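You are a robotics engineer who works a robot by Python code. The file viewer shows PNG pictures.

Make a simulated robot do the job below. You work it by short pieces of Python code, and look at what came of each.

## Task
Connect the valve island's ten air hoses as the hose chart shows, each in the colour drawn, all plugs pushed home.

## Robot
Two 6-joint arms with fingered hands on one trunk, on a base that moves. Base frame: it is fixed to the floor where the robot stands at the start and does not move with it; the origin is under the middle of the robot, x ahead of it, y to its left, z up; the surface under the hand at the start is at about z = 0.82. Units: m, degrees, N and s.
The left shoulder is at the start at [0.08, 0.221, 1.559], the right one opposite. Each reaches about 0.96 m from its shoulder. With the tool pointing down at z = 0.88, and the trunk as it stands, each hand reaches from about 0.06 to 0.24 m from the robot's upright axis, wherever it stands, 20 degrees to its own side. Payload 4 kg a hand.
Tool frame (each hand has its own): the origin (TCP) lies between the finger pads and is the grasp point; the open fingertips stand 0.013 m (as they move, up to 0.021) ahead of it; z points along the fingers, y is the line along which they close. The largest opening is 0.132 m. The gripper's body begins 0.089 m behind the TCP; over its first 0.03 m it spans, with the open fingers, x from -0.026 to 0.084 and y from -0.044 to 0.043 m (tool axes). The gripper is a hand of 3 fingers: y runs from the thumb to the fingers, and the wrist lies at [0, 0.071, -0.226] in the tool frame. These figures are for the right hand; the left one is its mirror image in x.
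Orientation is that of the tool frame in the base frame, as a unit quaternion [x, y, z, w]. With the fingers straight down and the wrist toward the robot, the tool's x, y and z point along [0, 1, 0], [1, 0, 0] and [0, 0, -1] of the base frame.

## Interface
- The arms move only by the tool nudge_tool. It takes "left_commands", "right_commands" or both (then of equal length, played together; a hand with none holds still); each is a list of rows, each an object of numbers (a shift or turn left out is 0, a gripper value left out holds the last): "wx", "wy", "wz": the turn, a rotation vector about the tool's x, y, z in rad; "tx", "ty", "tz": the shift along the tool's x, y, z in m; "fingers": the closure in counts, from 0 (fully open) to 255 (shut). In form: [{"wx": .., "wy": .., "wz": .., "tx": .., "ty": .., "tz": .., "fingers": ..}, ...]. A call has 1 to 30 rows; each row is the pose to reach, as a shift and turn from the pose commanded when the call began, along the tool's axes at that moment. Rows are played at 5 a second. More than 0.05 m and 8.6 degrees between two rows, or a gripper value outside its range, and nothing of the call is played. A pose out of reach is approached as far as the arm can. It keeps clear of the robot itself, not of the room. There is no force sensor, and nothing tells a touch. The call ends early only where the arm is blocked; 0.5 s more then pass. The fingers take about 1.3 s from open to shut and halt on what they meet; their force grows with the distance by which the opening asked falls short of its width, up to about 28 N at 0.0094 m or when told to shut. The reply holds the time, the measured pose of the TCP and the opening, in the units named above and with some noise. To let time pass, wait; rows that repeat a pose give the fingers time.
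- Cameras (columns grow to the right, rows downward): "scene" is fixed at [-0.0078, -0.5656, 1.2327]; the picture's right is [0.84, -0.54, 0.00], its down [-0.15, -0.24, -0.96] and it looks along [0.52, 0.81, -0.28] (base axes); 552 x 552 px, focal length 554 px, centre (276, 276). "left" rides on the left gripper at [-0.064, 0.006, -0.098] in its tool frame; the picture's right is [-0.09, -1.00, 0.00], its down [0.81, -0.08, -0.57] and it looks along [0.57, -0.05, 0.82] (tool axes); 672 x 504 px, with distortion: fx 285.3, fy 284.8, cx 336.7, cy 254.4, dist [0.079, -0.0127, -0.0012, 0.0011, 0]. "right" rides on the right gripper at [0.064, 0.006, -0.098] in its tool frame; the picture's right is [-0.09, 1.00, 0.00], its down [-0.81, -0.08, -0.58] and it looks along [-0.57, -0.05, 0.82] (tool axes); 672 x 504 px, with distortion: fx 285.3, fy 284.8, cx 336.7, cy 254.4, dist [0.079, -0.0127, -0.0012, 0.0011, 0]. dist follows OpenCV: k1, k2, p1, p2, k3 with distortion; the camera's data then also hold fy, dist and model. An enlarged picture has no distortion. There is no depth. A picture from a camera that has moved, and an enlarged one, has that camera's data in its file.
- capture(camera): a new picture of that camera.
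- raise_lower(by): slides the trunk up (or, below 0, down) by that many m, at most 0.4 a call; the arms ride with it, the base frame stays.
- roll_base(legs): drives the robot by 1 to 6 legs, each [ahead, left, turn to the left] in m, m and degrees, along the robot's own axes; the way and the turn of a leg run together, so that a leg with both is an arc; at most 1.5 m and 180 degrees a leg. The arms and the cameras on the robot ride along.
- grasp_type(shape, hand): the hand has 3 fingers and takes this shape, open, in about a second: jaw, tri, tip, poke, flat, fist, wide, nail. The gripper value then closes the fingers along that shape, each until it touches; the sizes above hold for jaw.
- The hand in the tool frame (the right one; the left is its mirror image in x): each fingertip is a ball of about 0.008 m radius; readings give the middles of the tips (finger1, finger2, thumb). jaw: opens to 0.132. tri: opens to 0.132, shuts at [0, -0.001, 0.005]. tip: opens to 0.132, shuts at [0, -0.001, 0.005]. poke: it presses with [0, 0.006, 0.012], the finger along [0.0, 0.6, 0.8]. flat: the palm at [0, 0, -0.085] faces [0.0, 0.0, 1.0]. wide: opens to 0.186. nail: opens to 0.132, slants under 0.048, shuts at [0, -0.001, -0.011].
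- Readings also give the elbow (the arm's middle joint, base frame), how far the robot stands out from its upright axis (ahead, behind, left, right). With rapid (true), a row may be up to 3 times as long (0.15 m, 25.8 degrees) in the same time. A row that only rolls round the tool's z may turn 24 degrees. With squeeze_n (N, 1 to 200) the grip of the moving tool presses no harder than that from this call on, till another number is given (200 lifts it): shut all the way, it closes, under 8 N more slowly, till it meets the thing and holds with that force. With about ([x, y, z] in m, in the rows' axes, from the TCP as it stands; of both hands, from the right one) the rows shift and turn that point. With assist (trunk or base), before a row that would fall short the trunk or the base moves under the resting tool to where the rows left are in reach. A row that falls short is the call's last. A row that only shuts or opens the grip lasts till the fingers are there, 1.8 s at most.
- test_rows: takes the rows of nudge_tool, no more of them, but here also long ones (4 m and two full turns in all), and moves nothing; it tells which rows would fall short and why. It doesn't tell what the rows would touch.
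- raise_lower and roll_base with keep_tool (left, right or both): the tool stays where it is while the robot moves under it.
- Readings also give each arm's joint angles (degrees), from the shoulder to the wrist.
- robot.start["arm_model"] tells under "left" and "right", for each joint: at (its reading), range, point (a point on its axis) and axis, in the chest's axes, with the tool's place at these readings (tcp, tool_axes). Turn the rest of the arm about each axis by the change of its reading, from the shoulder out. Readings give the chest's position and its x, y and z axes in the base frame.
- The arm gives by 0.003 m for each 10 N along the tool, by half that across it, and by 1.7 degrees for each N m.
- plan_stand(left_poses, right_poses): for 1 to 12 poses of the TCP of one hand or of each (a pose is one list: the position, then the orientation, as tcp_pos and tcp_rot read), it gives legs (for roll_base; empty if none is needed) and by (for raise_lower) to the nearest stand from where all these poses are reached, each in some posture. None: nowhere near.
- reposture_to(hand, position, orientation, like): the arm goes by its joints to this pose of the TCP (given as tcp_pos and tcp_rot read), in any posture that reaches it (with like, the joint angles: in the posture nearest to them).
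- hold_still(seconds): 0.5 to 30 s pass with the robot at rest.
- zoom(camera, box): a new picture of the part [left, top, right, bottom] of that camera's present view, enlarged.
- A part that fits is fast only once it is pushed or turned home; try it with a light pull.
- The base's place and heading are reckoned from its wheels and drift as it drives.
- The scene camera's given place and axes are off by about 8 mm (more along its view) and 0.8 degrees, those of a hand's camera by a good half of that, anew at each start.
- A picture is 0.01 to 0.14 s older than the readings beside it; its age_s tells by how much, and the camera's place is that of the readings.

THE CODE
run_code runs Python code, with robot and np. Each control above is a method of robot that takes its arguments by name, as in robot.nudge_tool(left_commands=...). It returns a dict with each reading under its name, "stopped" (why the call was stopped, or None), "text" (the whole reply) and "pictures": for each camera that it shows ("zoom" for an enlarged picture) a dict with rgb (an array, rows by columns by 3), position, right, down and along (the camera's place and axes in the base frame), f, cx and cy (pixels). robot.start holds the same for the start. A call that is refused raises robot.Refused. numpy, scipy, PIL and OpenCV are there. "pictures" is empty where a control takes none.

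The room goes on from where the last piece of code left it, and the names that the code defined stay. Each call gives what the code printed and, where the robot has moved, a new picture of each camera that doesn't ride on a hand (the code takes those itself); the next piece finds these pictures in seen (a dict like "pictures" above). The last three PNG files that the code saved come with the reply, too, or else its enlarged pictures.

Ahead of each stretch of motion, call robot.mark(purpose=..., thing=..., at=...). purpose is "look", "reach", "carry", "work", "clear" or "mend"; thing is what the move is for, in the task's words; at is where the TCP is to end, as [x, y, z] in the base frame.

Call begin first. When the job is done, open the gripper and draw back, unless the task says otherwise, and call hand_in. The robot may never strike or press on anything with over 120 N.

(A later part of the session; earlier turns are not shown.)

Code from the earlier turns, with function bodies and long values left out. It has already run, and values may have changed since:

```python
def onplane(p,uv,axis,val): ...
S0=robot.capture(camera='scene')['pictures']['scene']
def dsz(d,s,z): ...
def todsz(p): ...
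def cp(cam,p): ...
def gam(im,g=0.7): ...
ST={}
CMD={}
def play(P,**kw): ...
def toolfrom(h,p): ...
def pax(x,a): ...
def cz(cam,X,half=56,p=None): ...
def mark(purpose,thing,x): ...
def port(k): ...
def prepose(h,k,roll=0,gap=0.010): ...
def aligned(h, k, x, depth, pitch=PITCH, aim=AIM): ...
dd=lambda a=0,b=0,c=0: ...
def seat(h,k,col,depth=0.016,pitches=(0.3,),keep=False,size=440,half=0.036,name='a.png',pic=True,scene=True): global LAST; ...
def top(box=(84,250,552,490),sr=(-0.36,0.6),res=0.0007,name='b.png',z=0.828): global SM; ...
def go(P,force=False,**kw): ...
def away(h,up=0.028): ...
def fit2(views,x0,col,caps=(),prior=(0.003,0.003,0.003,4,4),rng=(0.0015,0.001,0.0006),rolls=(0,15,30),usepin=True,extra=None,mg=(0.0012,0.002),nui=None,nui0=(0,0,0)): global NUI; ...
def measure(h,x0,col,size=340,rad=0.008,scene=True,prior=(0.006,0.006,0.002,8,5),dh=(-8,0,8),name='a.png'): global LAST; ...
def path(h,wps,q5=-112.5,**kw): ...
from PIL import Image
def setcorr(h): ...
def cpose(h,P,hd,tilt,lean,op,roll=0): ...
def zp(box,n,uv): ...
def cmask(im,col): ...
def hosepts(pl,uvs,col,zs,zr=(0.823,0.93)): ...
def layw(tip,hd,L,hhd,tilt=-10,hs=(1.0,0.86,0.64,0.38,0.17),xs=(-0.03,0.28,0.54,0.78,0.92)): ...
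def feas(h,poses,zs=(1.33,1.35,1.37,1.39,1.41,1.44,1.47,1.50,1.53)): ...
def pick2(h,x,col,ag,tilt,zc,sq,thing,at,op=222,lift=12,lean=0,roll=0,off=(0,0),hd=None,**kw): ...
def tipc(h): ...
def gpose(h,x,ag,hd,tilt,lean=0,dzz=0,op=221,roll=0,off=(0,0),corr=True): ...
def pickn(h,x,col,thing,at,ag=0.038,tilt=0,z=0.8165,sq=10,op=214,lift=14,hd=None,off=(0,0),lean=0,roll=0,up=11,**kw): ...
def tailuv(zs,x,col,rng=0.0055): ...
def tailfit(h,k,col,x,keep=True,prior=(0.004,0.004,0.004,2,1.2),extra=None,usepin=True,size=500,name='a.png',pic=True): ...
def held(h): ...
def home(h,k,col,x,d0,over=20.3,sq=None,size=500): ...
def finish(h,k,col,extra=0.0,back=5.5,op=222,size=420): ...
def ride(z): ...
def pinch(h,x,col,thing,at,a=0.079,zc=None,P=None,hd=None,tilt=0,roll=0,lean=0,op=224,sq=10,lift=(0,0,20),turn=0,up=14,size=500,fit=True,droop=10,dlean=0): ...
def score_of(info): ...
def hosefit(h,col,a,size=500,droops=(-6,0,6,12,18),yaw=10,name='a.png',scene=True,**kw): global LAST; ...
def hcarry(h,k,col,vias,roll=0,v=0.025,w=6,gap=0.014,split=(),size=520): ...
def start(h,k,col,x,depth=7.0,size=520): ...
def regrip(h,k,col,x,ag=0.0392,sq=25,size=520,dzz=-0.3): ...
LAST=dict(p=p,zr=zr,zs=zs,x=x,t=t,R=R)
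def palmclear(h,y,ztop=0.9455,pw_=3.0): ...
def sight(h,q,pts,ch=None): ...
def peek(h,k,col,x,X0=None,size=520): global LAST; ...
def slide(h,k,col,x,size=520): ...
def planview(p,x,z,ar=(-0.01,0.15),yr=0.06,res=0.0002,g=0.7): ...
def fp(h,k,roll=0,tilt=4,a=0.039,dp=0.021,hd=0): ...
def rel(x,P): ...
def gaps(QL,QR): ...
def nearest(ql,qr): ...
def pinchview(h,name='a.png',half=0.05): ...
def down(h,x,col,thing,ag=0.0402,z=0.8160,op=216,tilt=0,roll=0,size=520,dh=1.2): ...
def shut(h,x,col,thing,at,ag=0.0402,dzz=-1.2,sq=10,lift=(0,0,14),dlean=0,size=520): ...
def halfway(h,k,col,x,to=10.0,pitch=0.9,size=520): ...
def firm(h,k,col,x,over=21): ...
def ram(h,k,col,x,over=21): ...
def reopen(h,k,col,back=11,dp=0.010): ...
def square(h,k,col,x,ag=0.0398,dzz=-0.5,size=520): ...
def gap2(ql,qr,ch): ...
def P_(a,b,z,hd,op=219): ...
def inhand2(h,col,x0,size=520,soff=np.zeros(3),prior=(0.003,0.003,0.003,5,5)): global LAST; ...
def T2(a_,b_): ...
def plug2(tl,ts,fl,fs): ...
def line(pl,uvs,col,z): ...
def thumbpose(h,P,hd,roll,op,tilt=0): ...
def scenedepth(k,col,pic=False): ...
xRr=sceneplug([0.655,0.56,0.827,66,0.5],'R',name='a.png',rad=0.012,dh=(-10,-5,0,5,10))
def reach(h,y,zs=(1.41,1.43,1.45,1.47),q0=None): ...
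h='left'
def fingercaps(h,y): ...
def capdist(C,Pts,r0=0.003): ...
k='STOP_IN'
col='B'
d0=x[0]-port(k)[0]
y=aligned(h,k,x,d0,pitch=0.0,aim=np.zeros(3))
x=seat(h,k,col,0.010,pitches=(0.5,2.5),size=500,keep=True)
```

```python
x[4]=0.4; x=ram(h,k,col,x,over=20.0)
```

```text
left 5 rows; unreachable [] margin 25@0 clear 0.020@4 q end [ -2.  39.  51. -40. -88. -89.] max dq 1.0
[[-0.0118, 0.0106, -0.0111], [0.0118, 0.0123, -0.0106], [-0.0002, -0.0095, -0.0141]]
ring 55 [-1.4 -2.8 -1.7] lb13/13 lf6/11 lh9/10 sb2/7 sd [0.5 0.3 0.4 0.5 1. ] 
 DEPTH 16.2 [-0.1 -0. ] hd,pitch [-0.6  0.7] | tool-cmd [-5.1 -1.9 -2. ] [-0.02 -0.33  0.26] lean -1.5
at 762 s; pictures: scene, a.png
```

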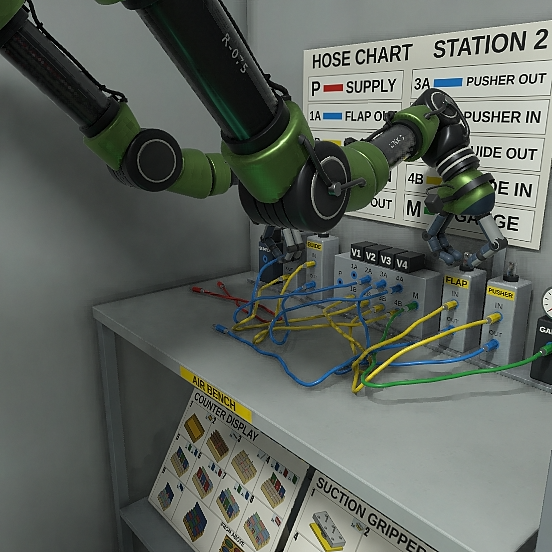

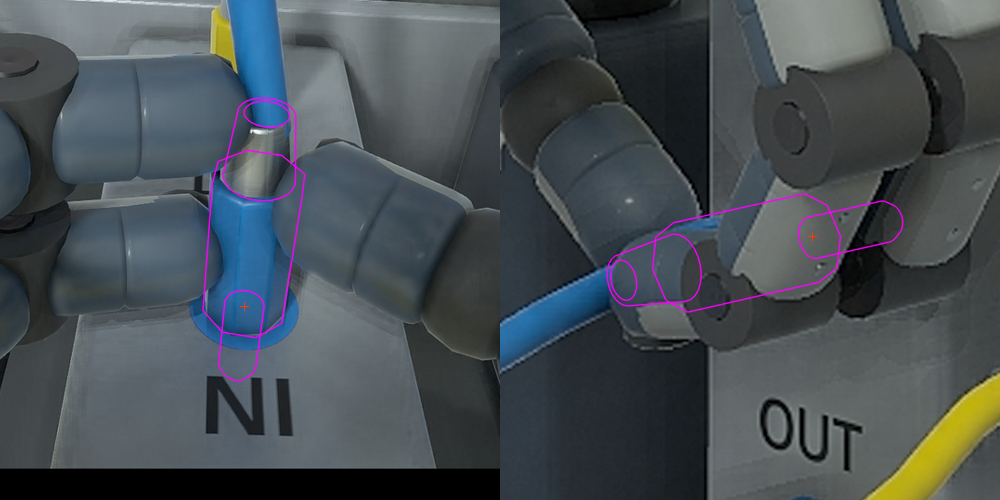

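```python
x=finish(h,k,col,extra=0.8,back=7.5)
y=away(h,0.03); y[0]-=0.006; go({h:np.array([CMD[h]+0.4*(y-CMD[h]),y])})
x=seat(h,k,col,0.016,pitches=(1,-1),size=480,half=0.03); top(box=(150,240,380,400),sr=(0.05,0.6),res=0.0006,name='b.png')
z2=cp('scene',robot.zoom(camera='scene',box=[180,235,340,395])['pictures']['zoom']); Image.fromarray(gam(z2['rgb'],0.7)).resize((1000,1000),Image.BICUBIC).save('c.png')
```

```text
ring 55 [-0.5 -1.5 -0.7] lb16/19 lf5/9 lh6/7 sb1/4 sd [0.5 0.4 0.4 0.6 1.1] 
 DEPTH 15.8 [-0.  -0.1] hd,pitch [-0.4  0. ] | tool-cmd [ 0.4 -2.1 -1.1] [-0.04 -0.2   0.2 ] lean -3.8
after pull 15.8
ring 65 [-0.5 -1.6 -0.7] lb41/47 lf22/23 lh11/11 sb8/16 sf2/6 sh2/5 sd [0.2 0.2 0.4 0.4 0.6] 
 DEPTH 15.7 [ 0.1 -0.4] hd,pitch [ 0.7 -0.2] | tool-cmd [-0.1 -2.4 -1.1] [ 0.   -0.15  0.22] lean -3.6
left 2 rows; unreachable [] margin 21@1 clear 0.034@0 q end [ -2.  34.  66. -40. -94. -93.] max dq 7.0
ring 63 [-1.6 -2.7 -1.7] lb43/48 lf21/22 lh10/10 sb15/28 sf14/18 sh8/8 sd [0.1 0.2 0.3 0.4 0.5] 
 DEPTH 15.9 [0.1 0.3] hd,pitch [0.6 1. ] | tool-cmd [-0.9 -2.5 -1.4] [-0.08 -0.01  0.16] lean -3.1
at 765 s; pictures: scene, a.png, b.png, c.png
```

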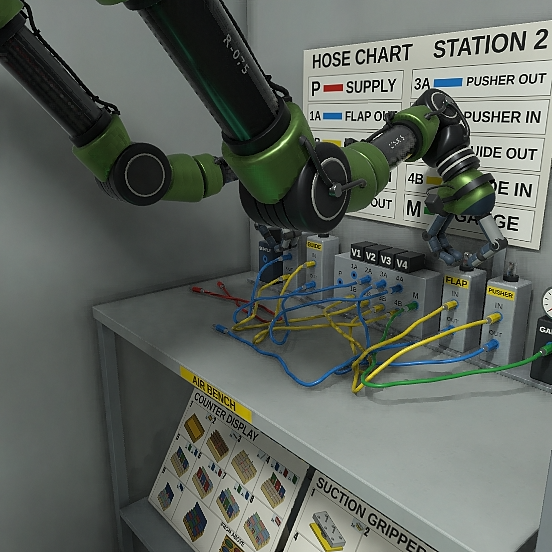

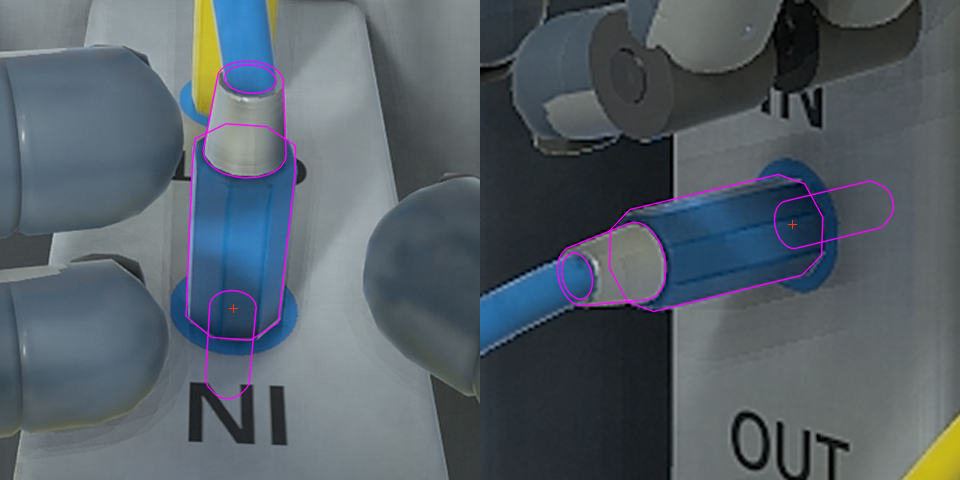

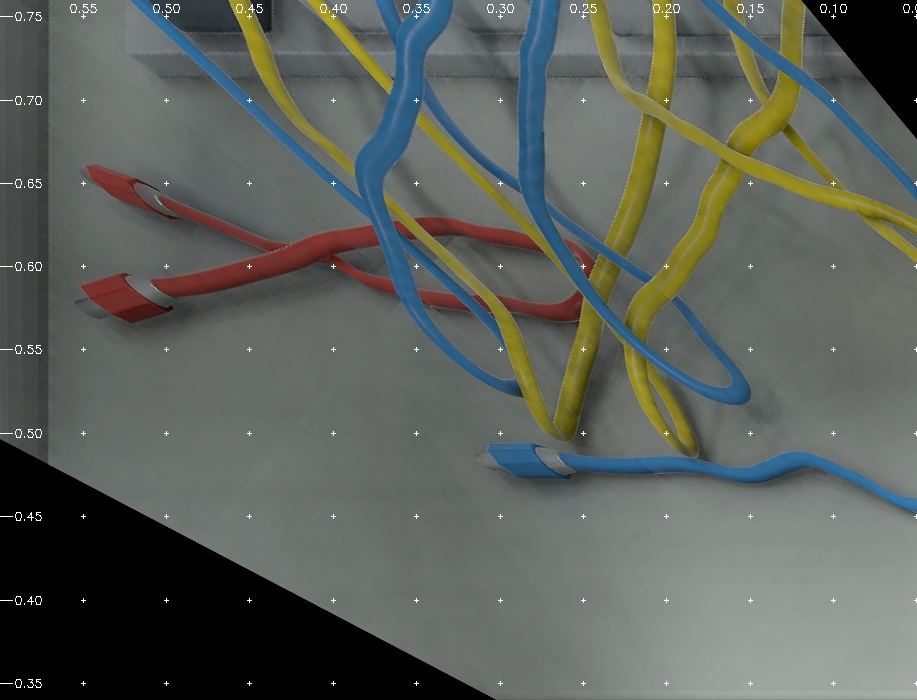

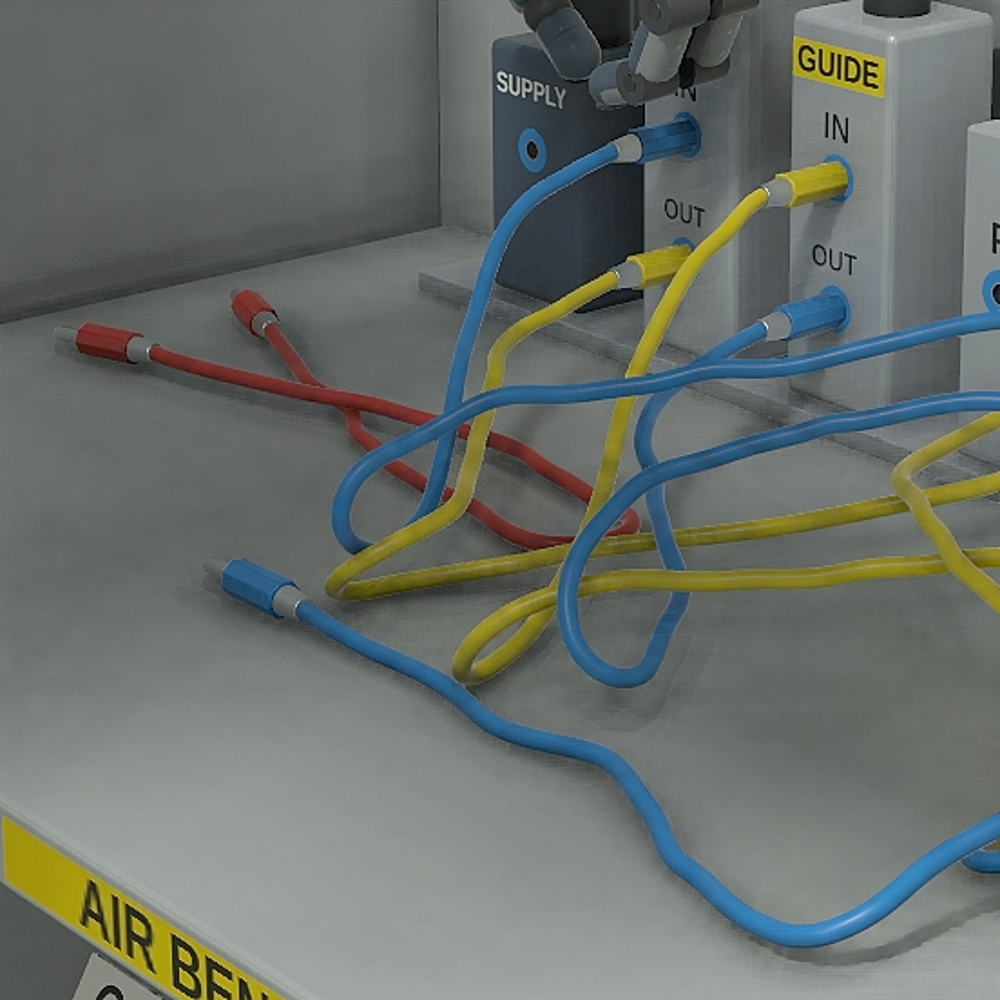

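```python
g=pax(xRr,0.080); G=gpose(h,np.r_[g[:2],0.8285,64,0],0,64,0,op=214,roll=-4); hov=G.copy(); hov[2]=0.858
X=path(h,[[0.66,0.425,0.935,30,4,-1,218,0],[0.637,0.468,0.895,56,1,-3,214,0],hov],v=0.028,w=7.5); print(X[-1].round(3))
mark('reach','red hose',G); go({h:X})
x=measure(h,xRr,'R',size=460,rad=0.008); setcorr(h)
pl=cp(h,LAST['p']); pl['position']=pl['position']+NUI; Image.fromarray(gam(pl['rgb'],0.7)).save('b.png')
```

```text
[  0.632   0.476   0.858  64.     -0.     -4.    214.      3.846]
left 11 rows; unreachable [] margin 2@8 clear 0.044@4 q end [  13.   35.   52.  -23. -111.  -42.] max dq 7.0
lp18/25 lb67/76 lf21/22 lh10/10 sp1/9 sb36/48 sf17/22 sh6/9 sd [0.6 0.9 0.3 0.2 0.3] shift [ 0.1 -0.9 -1.6] 
 plug [ 0.6564  0.5497  0.8276 70.9324  1.2825 28.616 ] centre z 0.8269
corr [-0.8 -0.8  0.5] meas-vis [-1.8  0.7 -0. ]
at 767 s; pictures: scene, a.png, b.png
```

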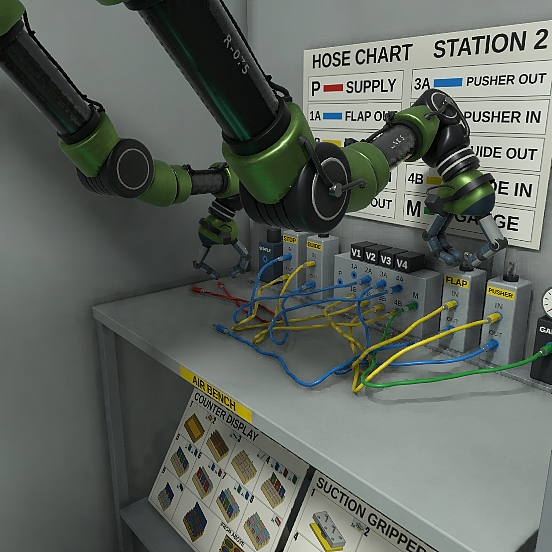

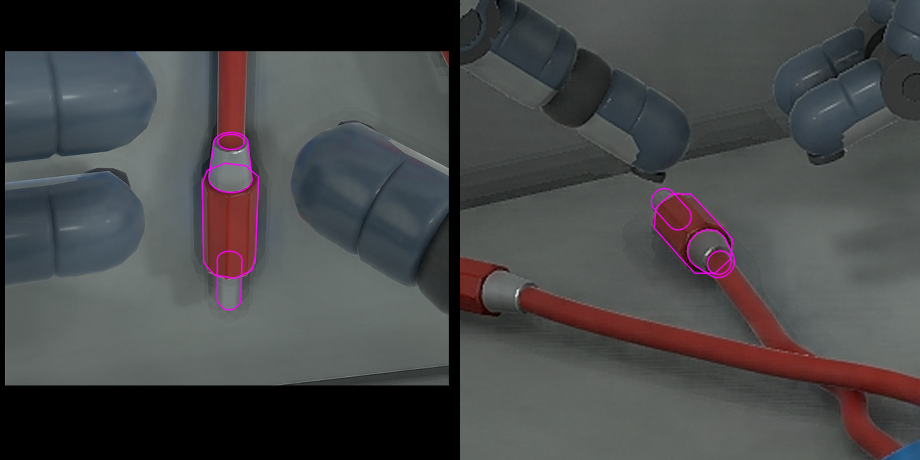

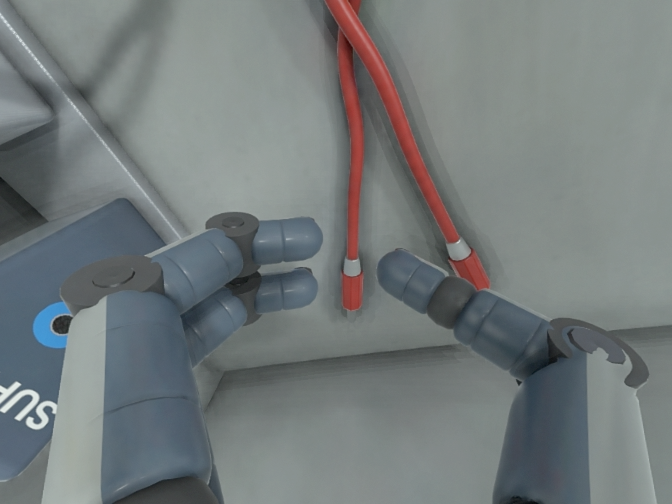

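```python
L_=line(pl,[(352,245),(353,220),(354,200),(356,175)],'R',0.8255); [print(P.round(4),rel(x,P)) for P in L_]
A_=np.array([rel(x,P) for P in L_]); off=np.interp(79,A_[:,0],A_[:,1])/1000; u=np.radians(x[3]); g=pax(x,0.079)+off*np.array([-np.sin(u),np.cos(u),0]); g[2]=0.8283; print(g)
x=pinch(h,x,'R','red hose',prepose(h,'SUP'),P=g,hd=68,roll=-4,op=224,lift=(-4,-2,24),turn=-4,dlean=2,size=500,droop=10,up=15)
p=robot.capture(camera=h)['pictures'][h]; Image.fromarray(gam(p['rgb'],0.7)).save('b.png')
```

```text
[0.6373 0.4943 0.8255] [ 58.6  -0.  825.5]
[0.6319 0.4798 0.8255] [ 74.1   0.3 825.5]
[0.6285 0.4693 0.8255] [ 85.1   0.2 825.5]
[0.6237 0.4578 0.8255] [ 97.6   0.9 825.5]
[0.6304 0.4752 0.8283]
left 6 rows; unreachable [] margin 4@0 clear 0.041@4 q end [  13.   44.   29.  -20. -103.  -34.] max dq 7.0
pressed [-0.5  1.   2. ] [[-0.012, 0.0045, -0.0102], [0.0119, 0.005, -0.0103], [0.0, -0.0092, -0.0113]]
left 4 rows; unreachable [] margin 6@3 clear 0.043@0 q end [  13.   37.   45.  -22. -109.  -41.] max dq 9.0
[[-0.012, 0.0045, -0.0102], [0.0119, 0.005, -0.0103], [0.0, -0.0092, -0.0113]]
lp6/13 lb63/68 lf26/27 lh11/11 sd [0.3 0.9 0.6 0.3 0.4] [ 0.6455  0.5498  0.8418 74.6431 -6.869  30.8647]
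in hand: tip [ 77.  -18.   -1.9] dir [ 0.973 -0.197  0.118]
at 772 s; pictures: scene, a.png, b.png
```

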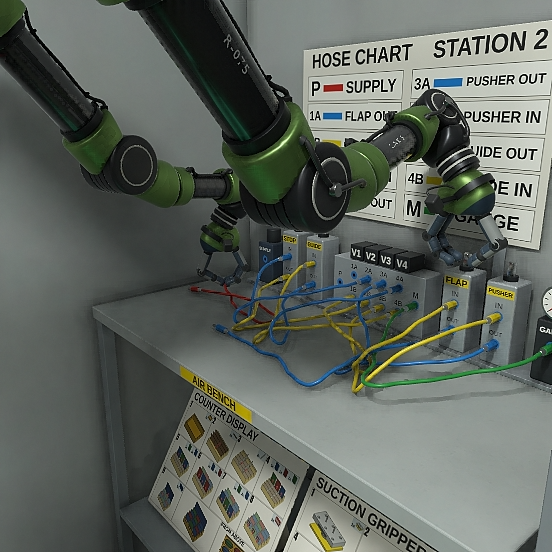

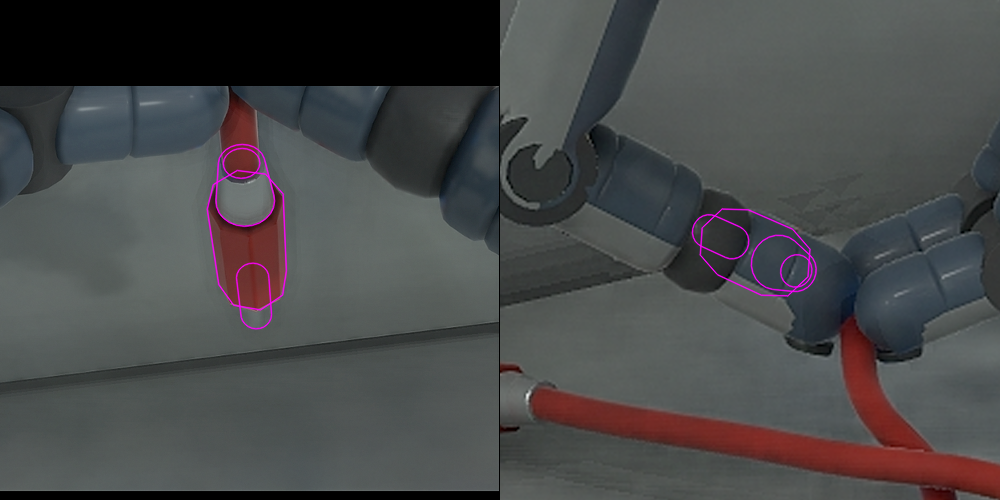

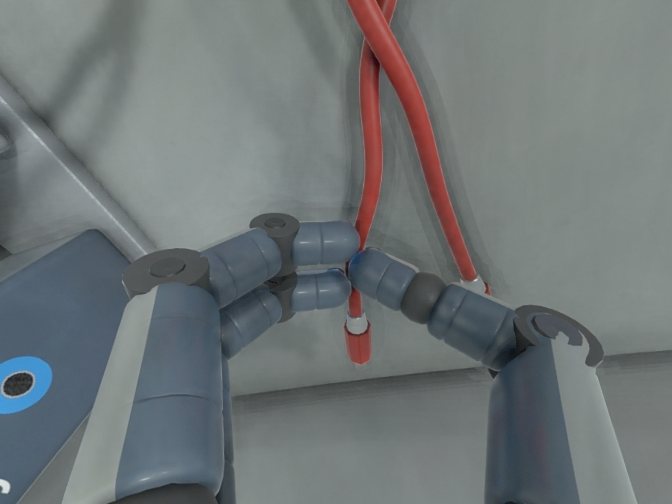

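```python
k='SUP'; col='R'; LAST['p']=p
x=hcarry(h,k,col,[[0.622,0.468,0.862,44,3,-3,255,0],[0.628,0.46,0.88,8,6,-1,255,0]],roll=0,v=0.02,w=6.5); top(box=(150,240,380,400),sr=(0.05,0.6),res=0.0006,name='b.png')
```

```text
pre [  0.642   0.455   0.879 -11.347   7.327   0.    255.      0.   ]
left 14 rows; unreachable [] margin 6@1 clear 0.055@0 q end [   8.   21.   77.  -36.  -79. -106.] max dq 6.0
[[-0.012, 0.0045, -0.0102], [0.0119, 0.005, -0.0103], [0.0, -0.0092, -0.0113]]
ring 80 [-0.4 -2.4 -0.9] lp10/14 lb66/72 lf28/30 lh12/12 sp18/24 sb36/36 sd [0.1 0.1 0.1 0.2 0.2] 
 tip-port [-15.6  -4.3   1.2] hd,pitch,roll [-1.7  0.1 23.2] | vs model [-2.2 -0.9  1.4 -1.5 -0.3] | tool-cmd [ 0.5 -3.1  0.2] [-0.18 -0.09  0.32] lean -3.3
at 775 s; pictures: scene, a.png, b.png
```

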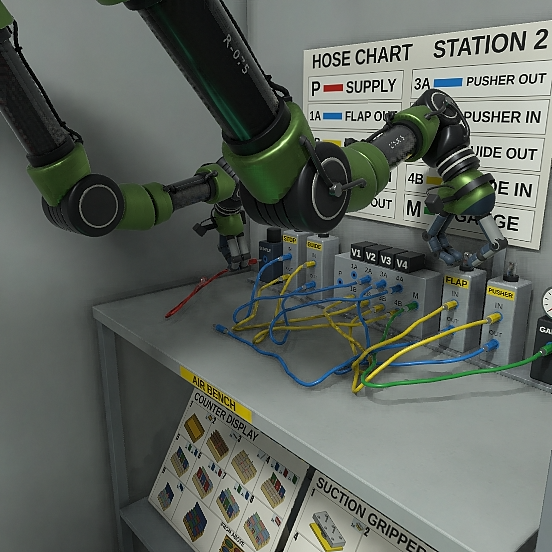

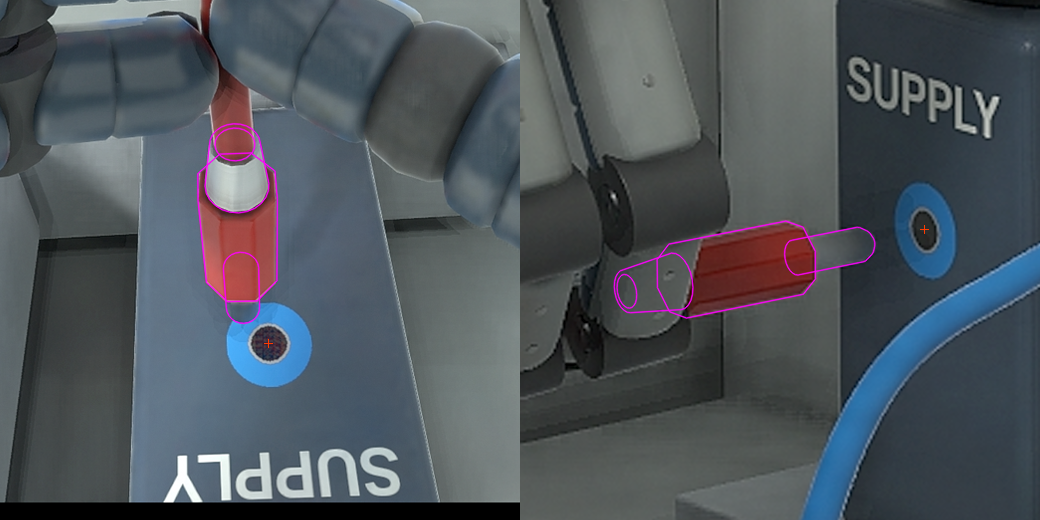

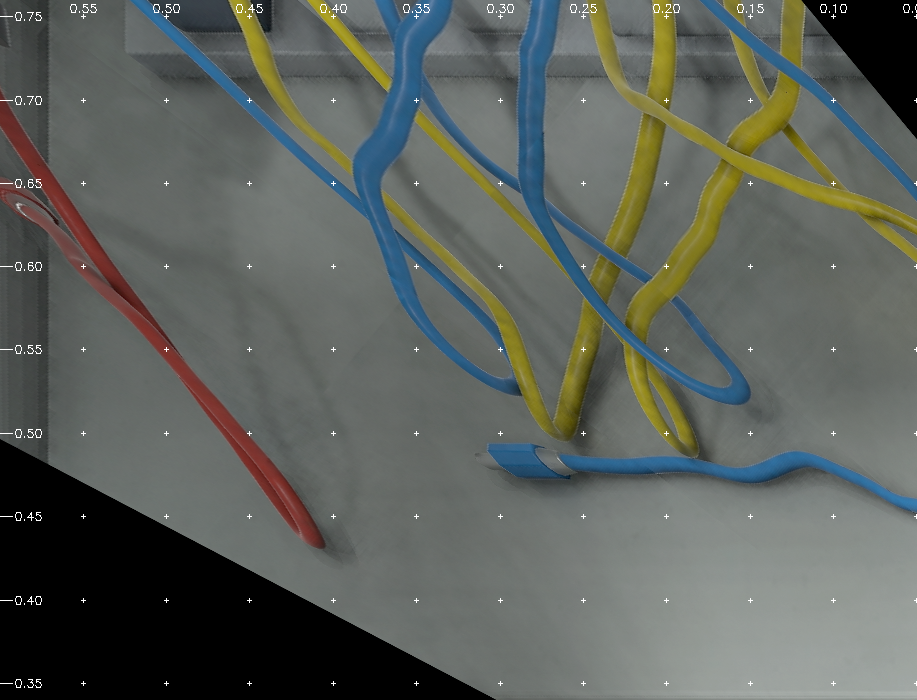

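```python
x=start(h,k,col,x,depth=8.5)
```

```text
left 6 rows; unreachable [] margin 37@0 clear 0.093@3 q end [   8.   25.   71.  -36.  -77. -102.] max dq 2.0
[[-0.012, 0.0045, -0.0102], [0.0119, 0.005, -0.0103], [0.0, -0.0092, -0.0113]]
ring 62 [-0.5 -2.2 -0.9] lb62/71 lf27/28 lh10/13 sb27/27 sd [0.2 0.2 0.2 0.3 0.3] 
 tip-port [5.3 0.3 0.1] hd,pitch,roll [ 0.5  0.7 23. ] | vs model [-1.3  0.9  0.9  0.6  0.3] | tool-cmd [-1.5 -3.6 -0. ] [-0.28 -0.43 -0.03] lean -3.1
at 776 s; pictures: scene, a.png
```

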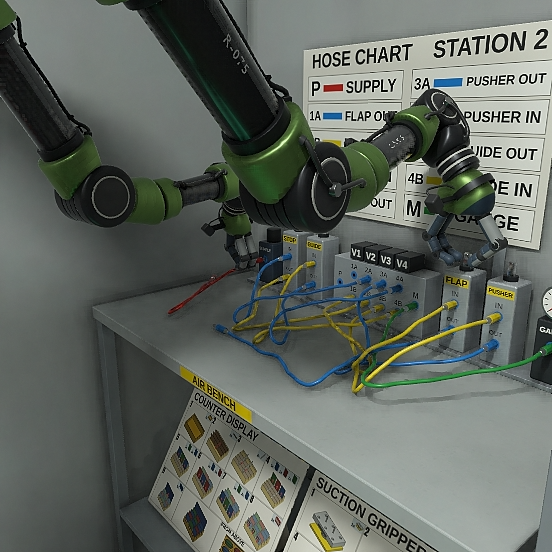

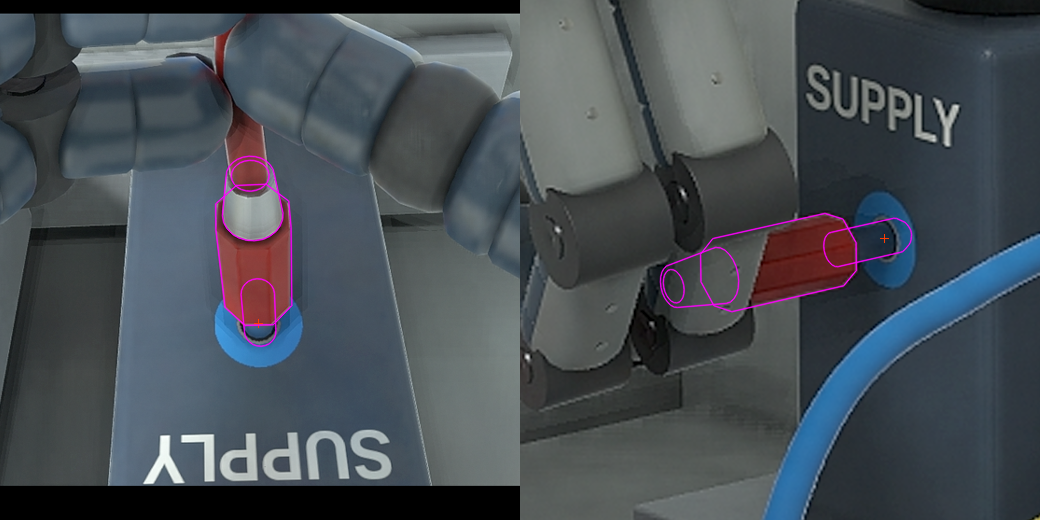

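```python
c0=CMD[h].copy(); play({h:np.array([c0+dd(1.8)])}); LAST['t']=LAST['t']+dsz(0.0018,0,0)
x=slide(h,k,col,x)
```

```text
left 5 rows; unreachable [] margin 35@3 clear 0.052@4 q end [  7.  34.  56. -40. -79. -90.] max dq 5.0
[[-0.0122, 0.0164, -0.0113], [0.0117, 0.0163, -0.0113], [0.0002, -0.0167, -0.0121]]
ring 70 [-0.3 -3.1 -0.8] lb68/74 lf21/22 lh6/10 sb13/18 sf3/4 sh2/7 sd [0.2 0.2 0.2 0.3 0.4] 
 DEPTH 4.8 [ 0.  -0.1] hd,pitch [1.  6.5] | tool-cmd [ 0.1 -3.7  0.6] [-0.14 -0.02 -0.05] lean -3.6
tips [[50.2, -16.9, 1.2], [26.3, -17.2, 1.8], [37.2, 16.0, 2.2]]
at 779 s; pictures: scene, a.png
```

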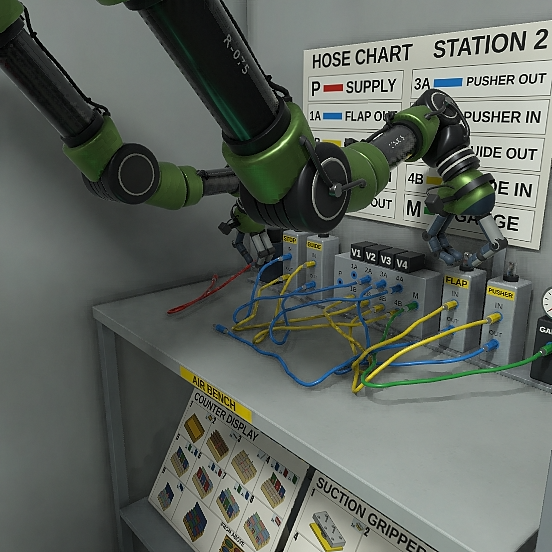

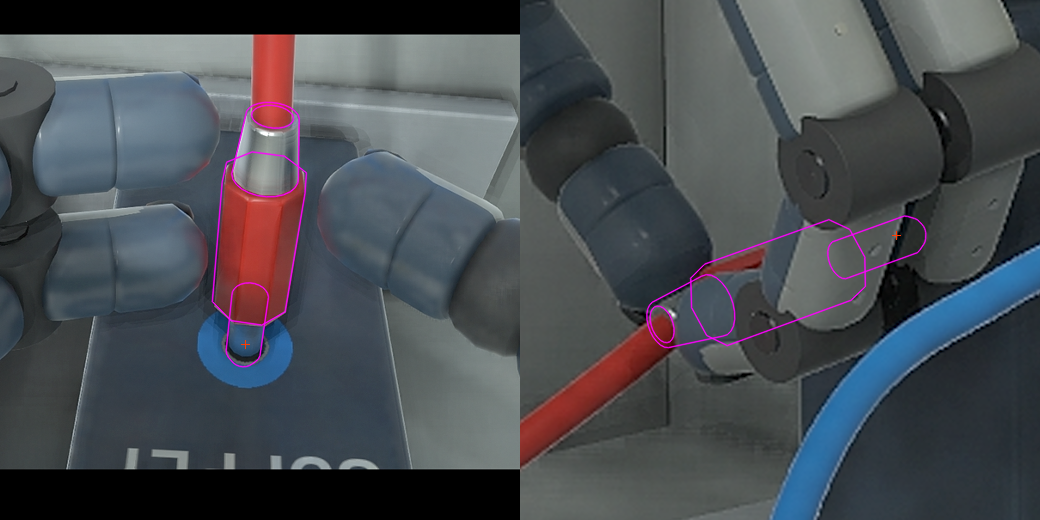

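```python
x=regrip(h,k,col,x,ag=0.0398,sq=27,dzz=-0.8)
```

```text
left 2 rows; unreachable [] margin 37@0 clear 0.063@0 q end [  7.  31.  59. -39. -78. -89.] max dq 0.0
adj [-1.4 -0.5 -3.1] [-0.2  2.5] [[-0.012, 0.0102, -0.0125], [0.0121, 0.0118, -0.0119], [-0.0003, -0.01, -0.0142]]
ring 66 [-0.8 -3.4 -1.8] lb43/43 lf13/13 lh4/8 sb5/7 sf0/3 sd [0.3 0.2 0.2 0.4 0.4] 
 DEPTH 4.8 [0.  0.1] hd,pitch [1.4 6.8] | tool-cmd [-1.1 -3.2  0.2] [ 0.15 -0.06 -0.04] lean -3.4
[ 41.1  -1.4 -10.4] [ 0.998 -0.026  0.064]
at 783 s; pictures: scene, a.png
```

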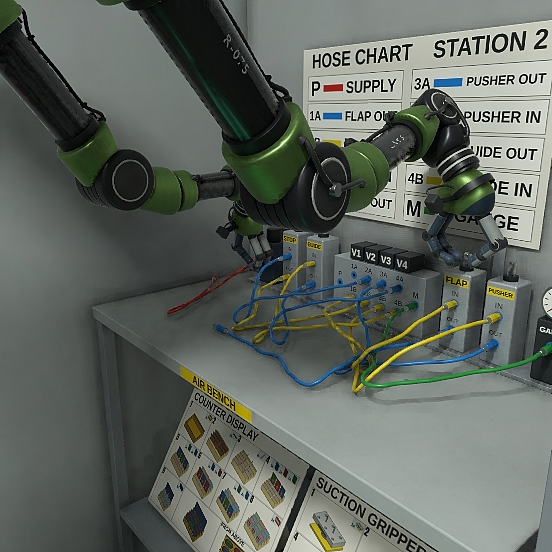

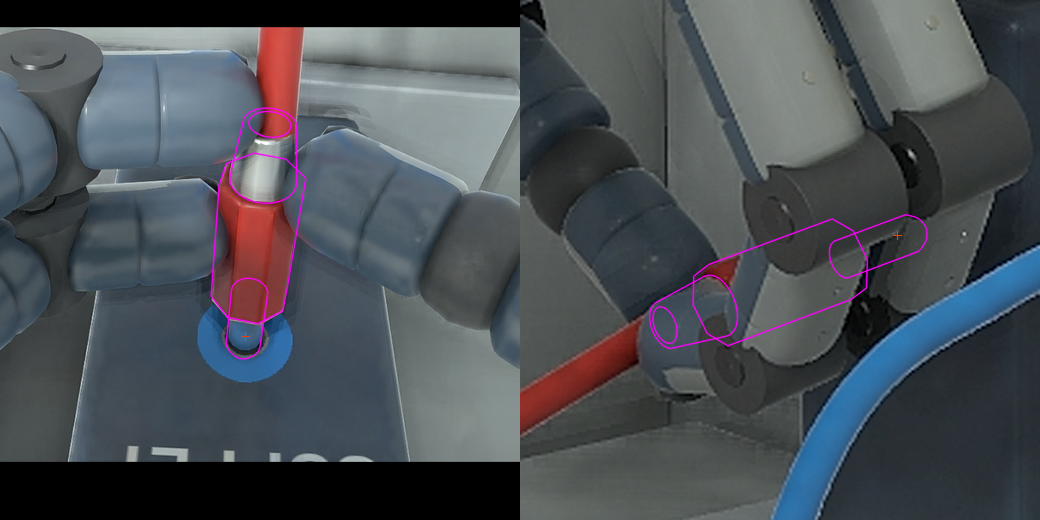

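```python
d0=x[0]-port(k)[0]; y=aligned(h,k,x,d0,pitch=0.0,aim=np.zeros(3)); y[3]+=0.8; mark('work','red hose plug into SUPPLY',y+dd(11)); m_=0.5*(CMD[h]+y)
go({h:np.array([m_,y+dd(0.5),y+dd(3),y+dd(5.5),y+dd(7.8)])}); print(ST[h+'_fingertips']); x=seat(h,k,col,0.010,pitches=(0.5,2.5),size=500,keep=True)
```

```text
left 5 rows; unreachable [] margin 34@1 clear 0.032@4 q end [  7.  38.  49. -40. -80. -92.] max dq 4.0
[[-0.0127, 0.0096, -0.0111], [0.0116, 0.0123, -0.0115], [0.0002, -0.01, -0.0146]]
ring 64 [-1.  -2.6 -1.4] lb44/46 lf13/13 lh1/9 sb5/6 sf1/2 sd [0.2 0.2 0.3 0.4 0.4] 
 DEPTH 10.3 [-0.1 -0.1] hd,pitch [0.1 1.2] | tool-cmd [-2.6 -2.8 -0.8] [-0.22 -0.32  0.04] lean -2.8
at 785 s; pictures: scene, a.png
```

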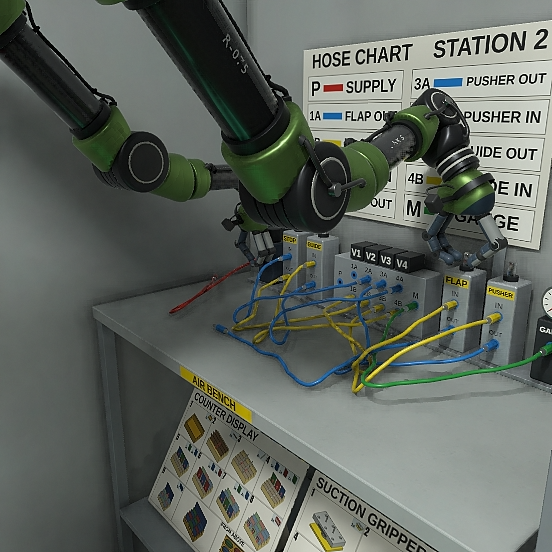

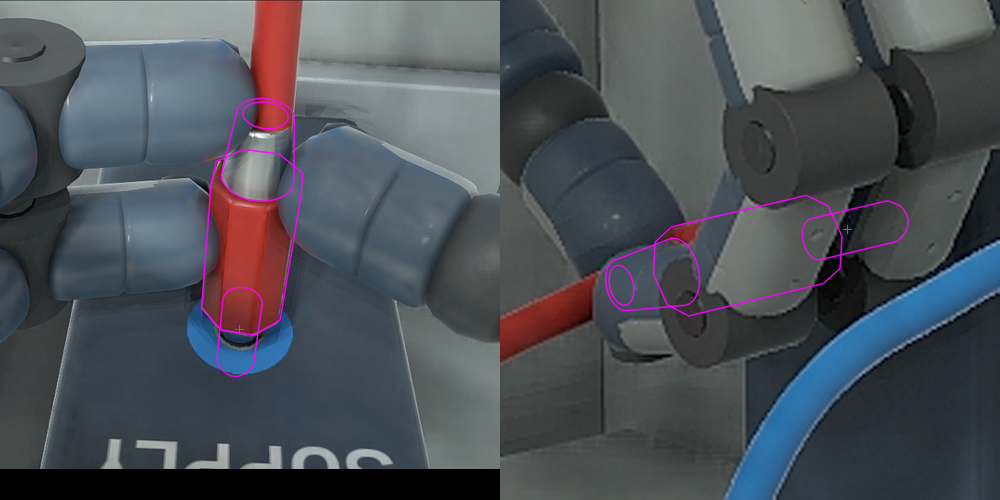

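```python
x[4]=0.7; print(palmclear(h,CMD[h]+dd(6))); x=ram(h,k,col,x,over=19.8)
```

```text
(0.0227, array([ 0.016, -0.   , -0.087]), array([0.723, 0.461, 0.966]))
left 5 rows; unreachable [] margin 33@4 clear 0.019@4 q end [  7.  42.  43. -40. -79. -90.] max dq 1.0
[[-0.0127, 0.0096, -0.0111], [0.0116, 0.0123, -0.0115], [0.0002, -0.01, -0.0146]]
ring 59 [-1.3 -3.1 -1.7] lb42/46 lf13/13 lh0/8 sb6/7 sf1/2 sd [0.2 0.2 0.3 0.4 0.5] 
 DEPTH 16.0 [ 0.1 -0. ] hd,pitch [0.5 1.5] | tool-cmd [-6.1 -3.1 -1.3] [-0.07 -0.29  0.07] lean -1.9
at 787 s; pictures: scene, a.png
```

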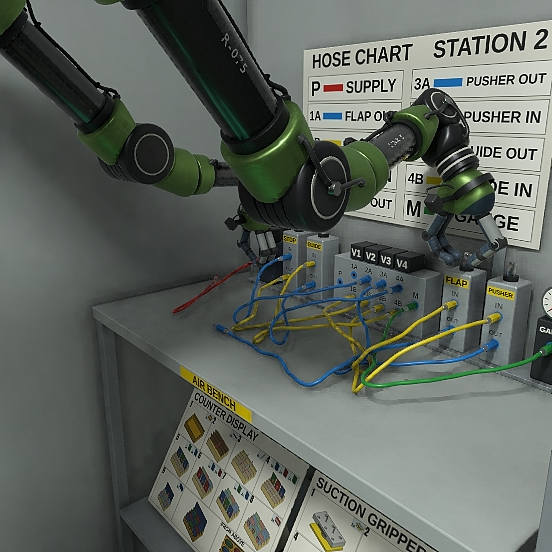

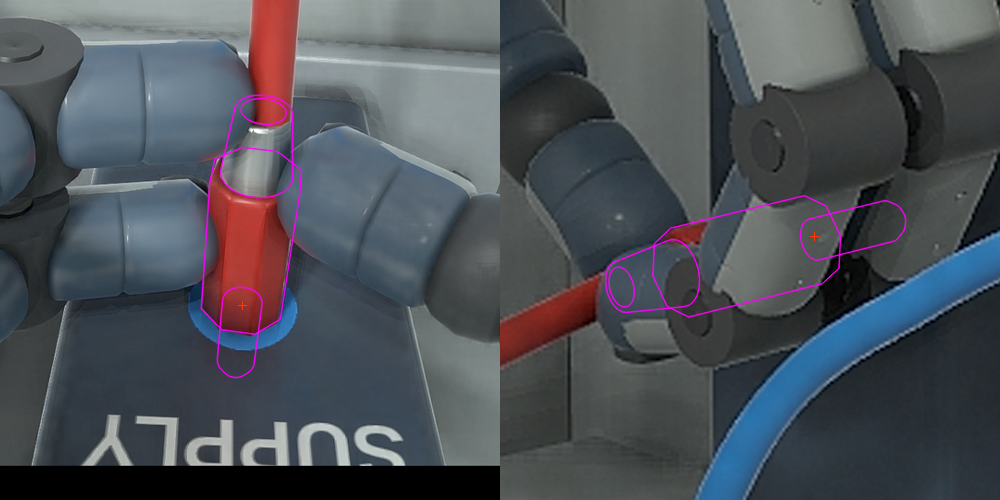

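```python
x=finish(h,k,col,extra=0.5,back=7.5)
y=away(h,0.03); y[0]-=0.008; go({h:np.array([CMD[h]+0.4*(y-CMD[h]),y])})
x=seat(h,k,col,0.016,pitches=(1,-1),size=480,half=0.03); Image.fromarray(gam(LAST['p']['rgb'],0.7)).save('b.png')
z2=cp('scene',robot.zoom(camera='scene',box=[160,225,280,345])['pictures']['zoom']); Image.fromarray(gam(z2['rgb'],0.7)).resize((1104,1104),Image.BICUBIC).save('c.png')
```

```text
ring 62 [-0.8 -1.7 -1.1] lb42/45 lf13/13 lh0/9 sb5/6 sf1/2 sd [0.2 0.2 0.3 0.4 0.5] 
 DEPTH 16.0 [ 0.1 -0.1] hd,pitch [0.7 1.1] | tool-cmd [ 0.1 -3.3 -0.9] [-0.01 -0.19  0.06] lean -3.8
after pull 16.0
ring 63 [-1.7 -3.5 -2.2] lb69/74 lf22/22 lh4/11 sb10/17 sf1/6 sh3/4 sd [0.2 0.2 0.3 0.3 0.4] 
 DEPTH 16.1 [ 0.2 -0. ] hd,pitch [1.1 1. ] | tool-cmd [ 0.4 -3.6 -0.8] [-0.08 -0.05  0.16] lean -3.6
left 2 rows; unreachable [] margin 30@1 clear 0.034@0 q end [  7.  34.  61. -39. -85. -96.] max dq 8.0
ring 52 [-1.1 -2.8 -1.3] lb71/75 lf21/22 lh10/10 sb31/53 sf13/16 sh6/7 sd [0.1 0.2 0.2 0.3 0.4] 
 DEPTH 16.0 [ 0.5 -0. ] hd,pitch [1.2 0.8] | tool-cmd [-2.1 -3.  -0.8] [-0.13 -0.14  0.06] lean -3.4
at 790 s; pictures: scene, a.png, b.png, c.png
```

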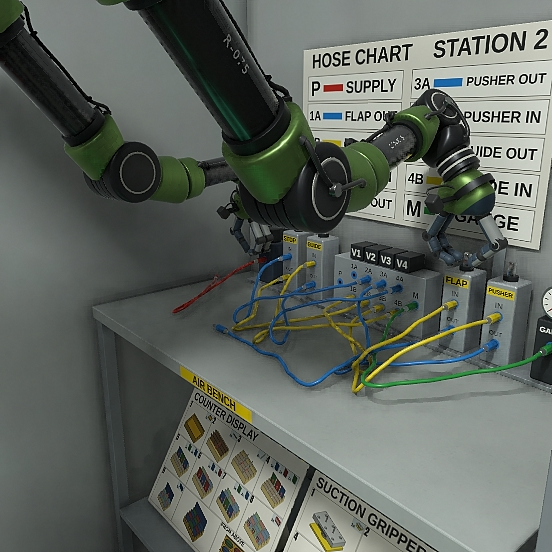

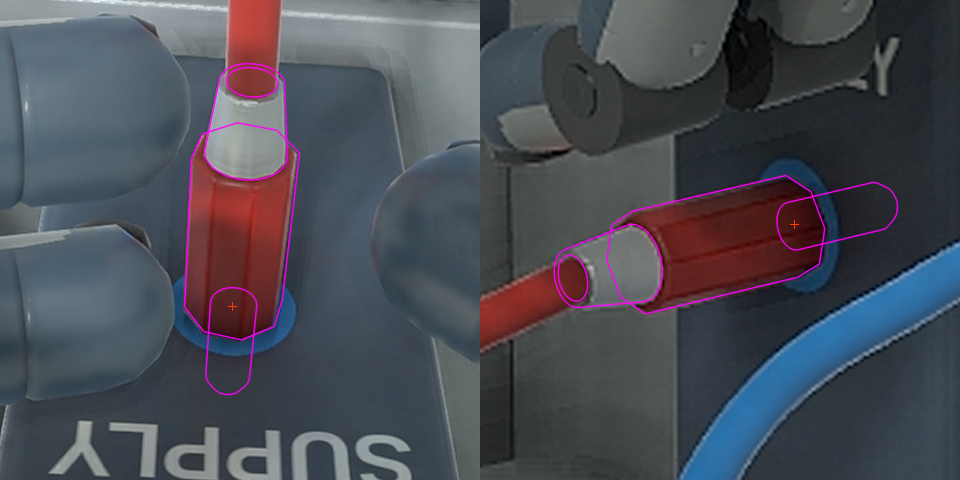

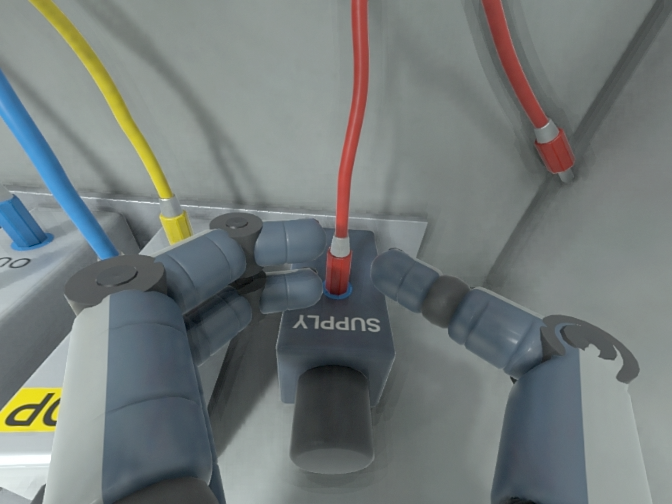

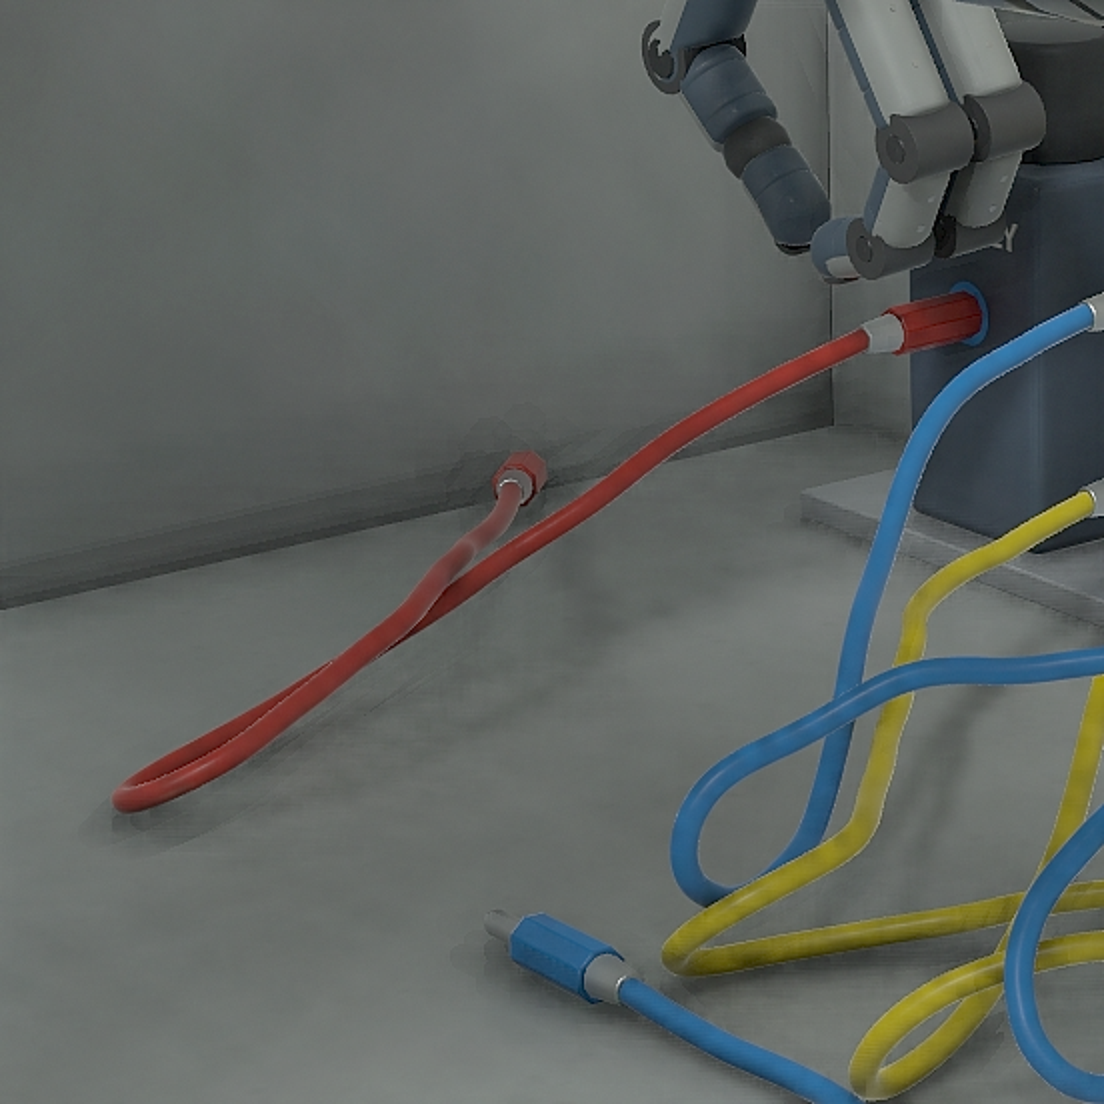

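```python
p=LAST['p']; pl=cp(h,p); pl['position']=pl['position']+LAST['t']-toolfrom(h,p)[0]
zs=cz('scene',dsz(0.60,0.53,0.835),half=46,p=S0)
for z_ in (0.827,0.835): print(todsz(onplane(pl,(569,183),2,z_)).round(3),todsz(onplane(pl,(545,126),2,z_)).round(3))
o=hosepts(pl,[(541,118),(527,92),(512,62),(500,35),(493,8)],'R',zs,zr=(0.823,0.87))
T=todsz(onplane(pl,(569,183),2,0.828)); F=todsz(onplane(pl,(545,126),2,0.83)); v=T-F
xRf=measure(h,np.r_[T,np.degrees(np.arctan2(v[1],v[0])),-3],'R',size=460,rad=0.01,prior=(0.008,0.008,0.004,8,6))
```

```text
[0.694 0.601 0.827] [0.662 0.568 0.827]
[0.691 0.594 0.835] [0.66  0.562 0.835]
(np.int64(538), np.int64(118)) [([0.6543, 0.5499, 0.845], 'dia 7.3')]
(np.int64(524), np.int64(93)) [([0.6454, 0.5418, 0.838], 'dia 7.7'), ([0.645, 0.5404, 0.8405], 'dia 7.6'), ([0.6434, 0.5343, 0.851], 'dia 7.1')]
(np.int64(510), np.int64(63)) [([0.6336, 0.5258, 0.845], 'dia 7.4'), ([0.6326, 0.5204, 0.856], 'dia 6.9')]
(np.int64(500), np.int64(35)) [([0.6252, 0.5254, 0.826], 'dia 8.0'), ([0.6247, 0.5184, 0.842], 'dia 7.2')]
(np.int64(493), np.int64(8)) [([0.6165, 0.5174, 0.8275], 'dia 8.0'), ([0.6168, 0.5116, 0.842], 'dia 7.3')]
lp32/32 lb99/100 lf31/33 lh16/16 sb37/43 sf14/27 sh7/9 sd [0.6 0.8 0.3 0.1 0.2] shift [-0.5  0.3  0.3] 
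 plug [ 0.6945  0.6058  0.8245 49.3316 -6.8061 18.4012] centre z 0.8279
at 790 s; pictures: a.png
```

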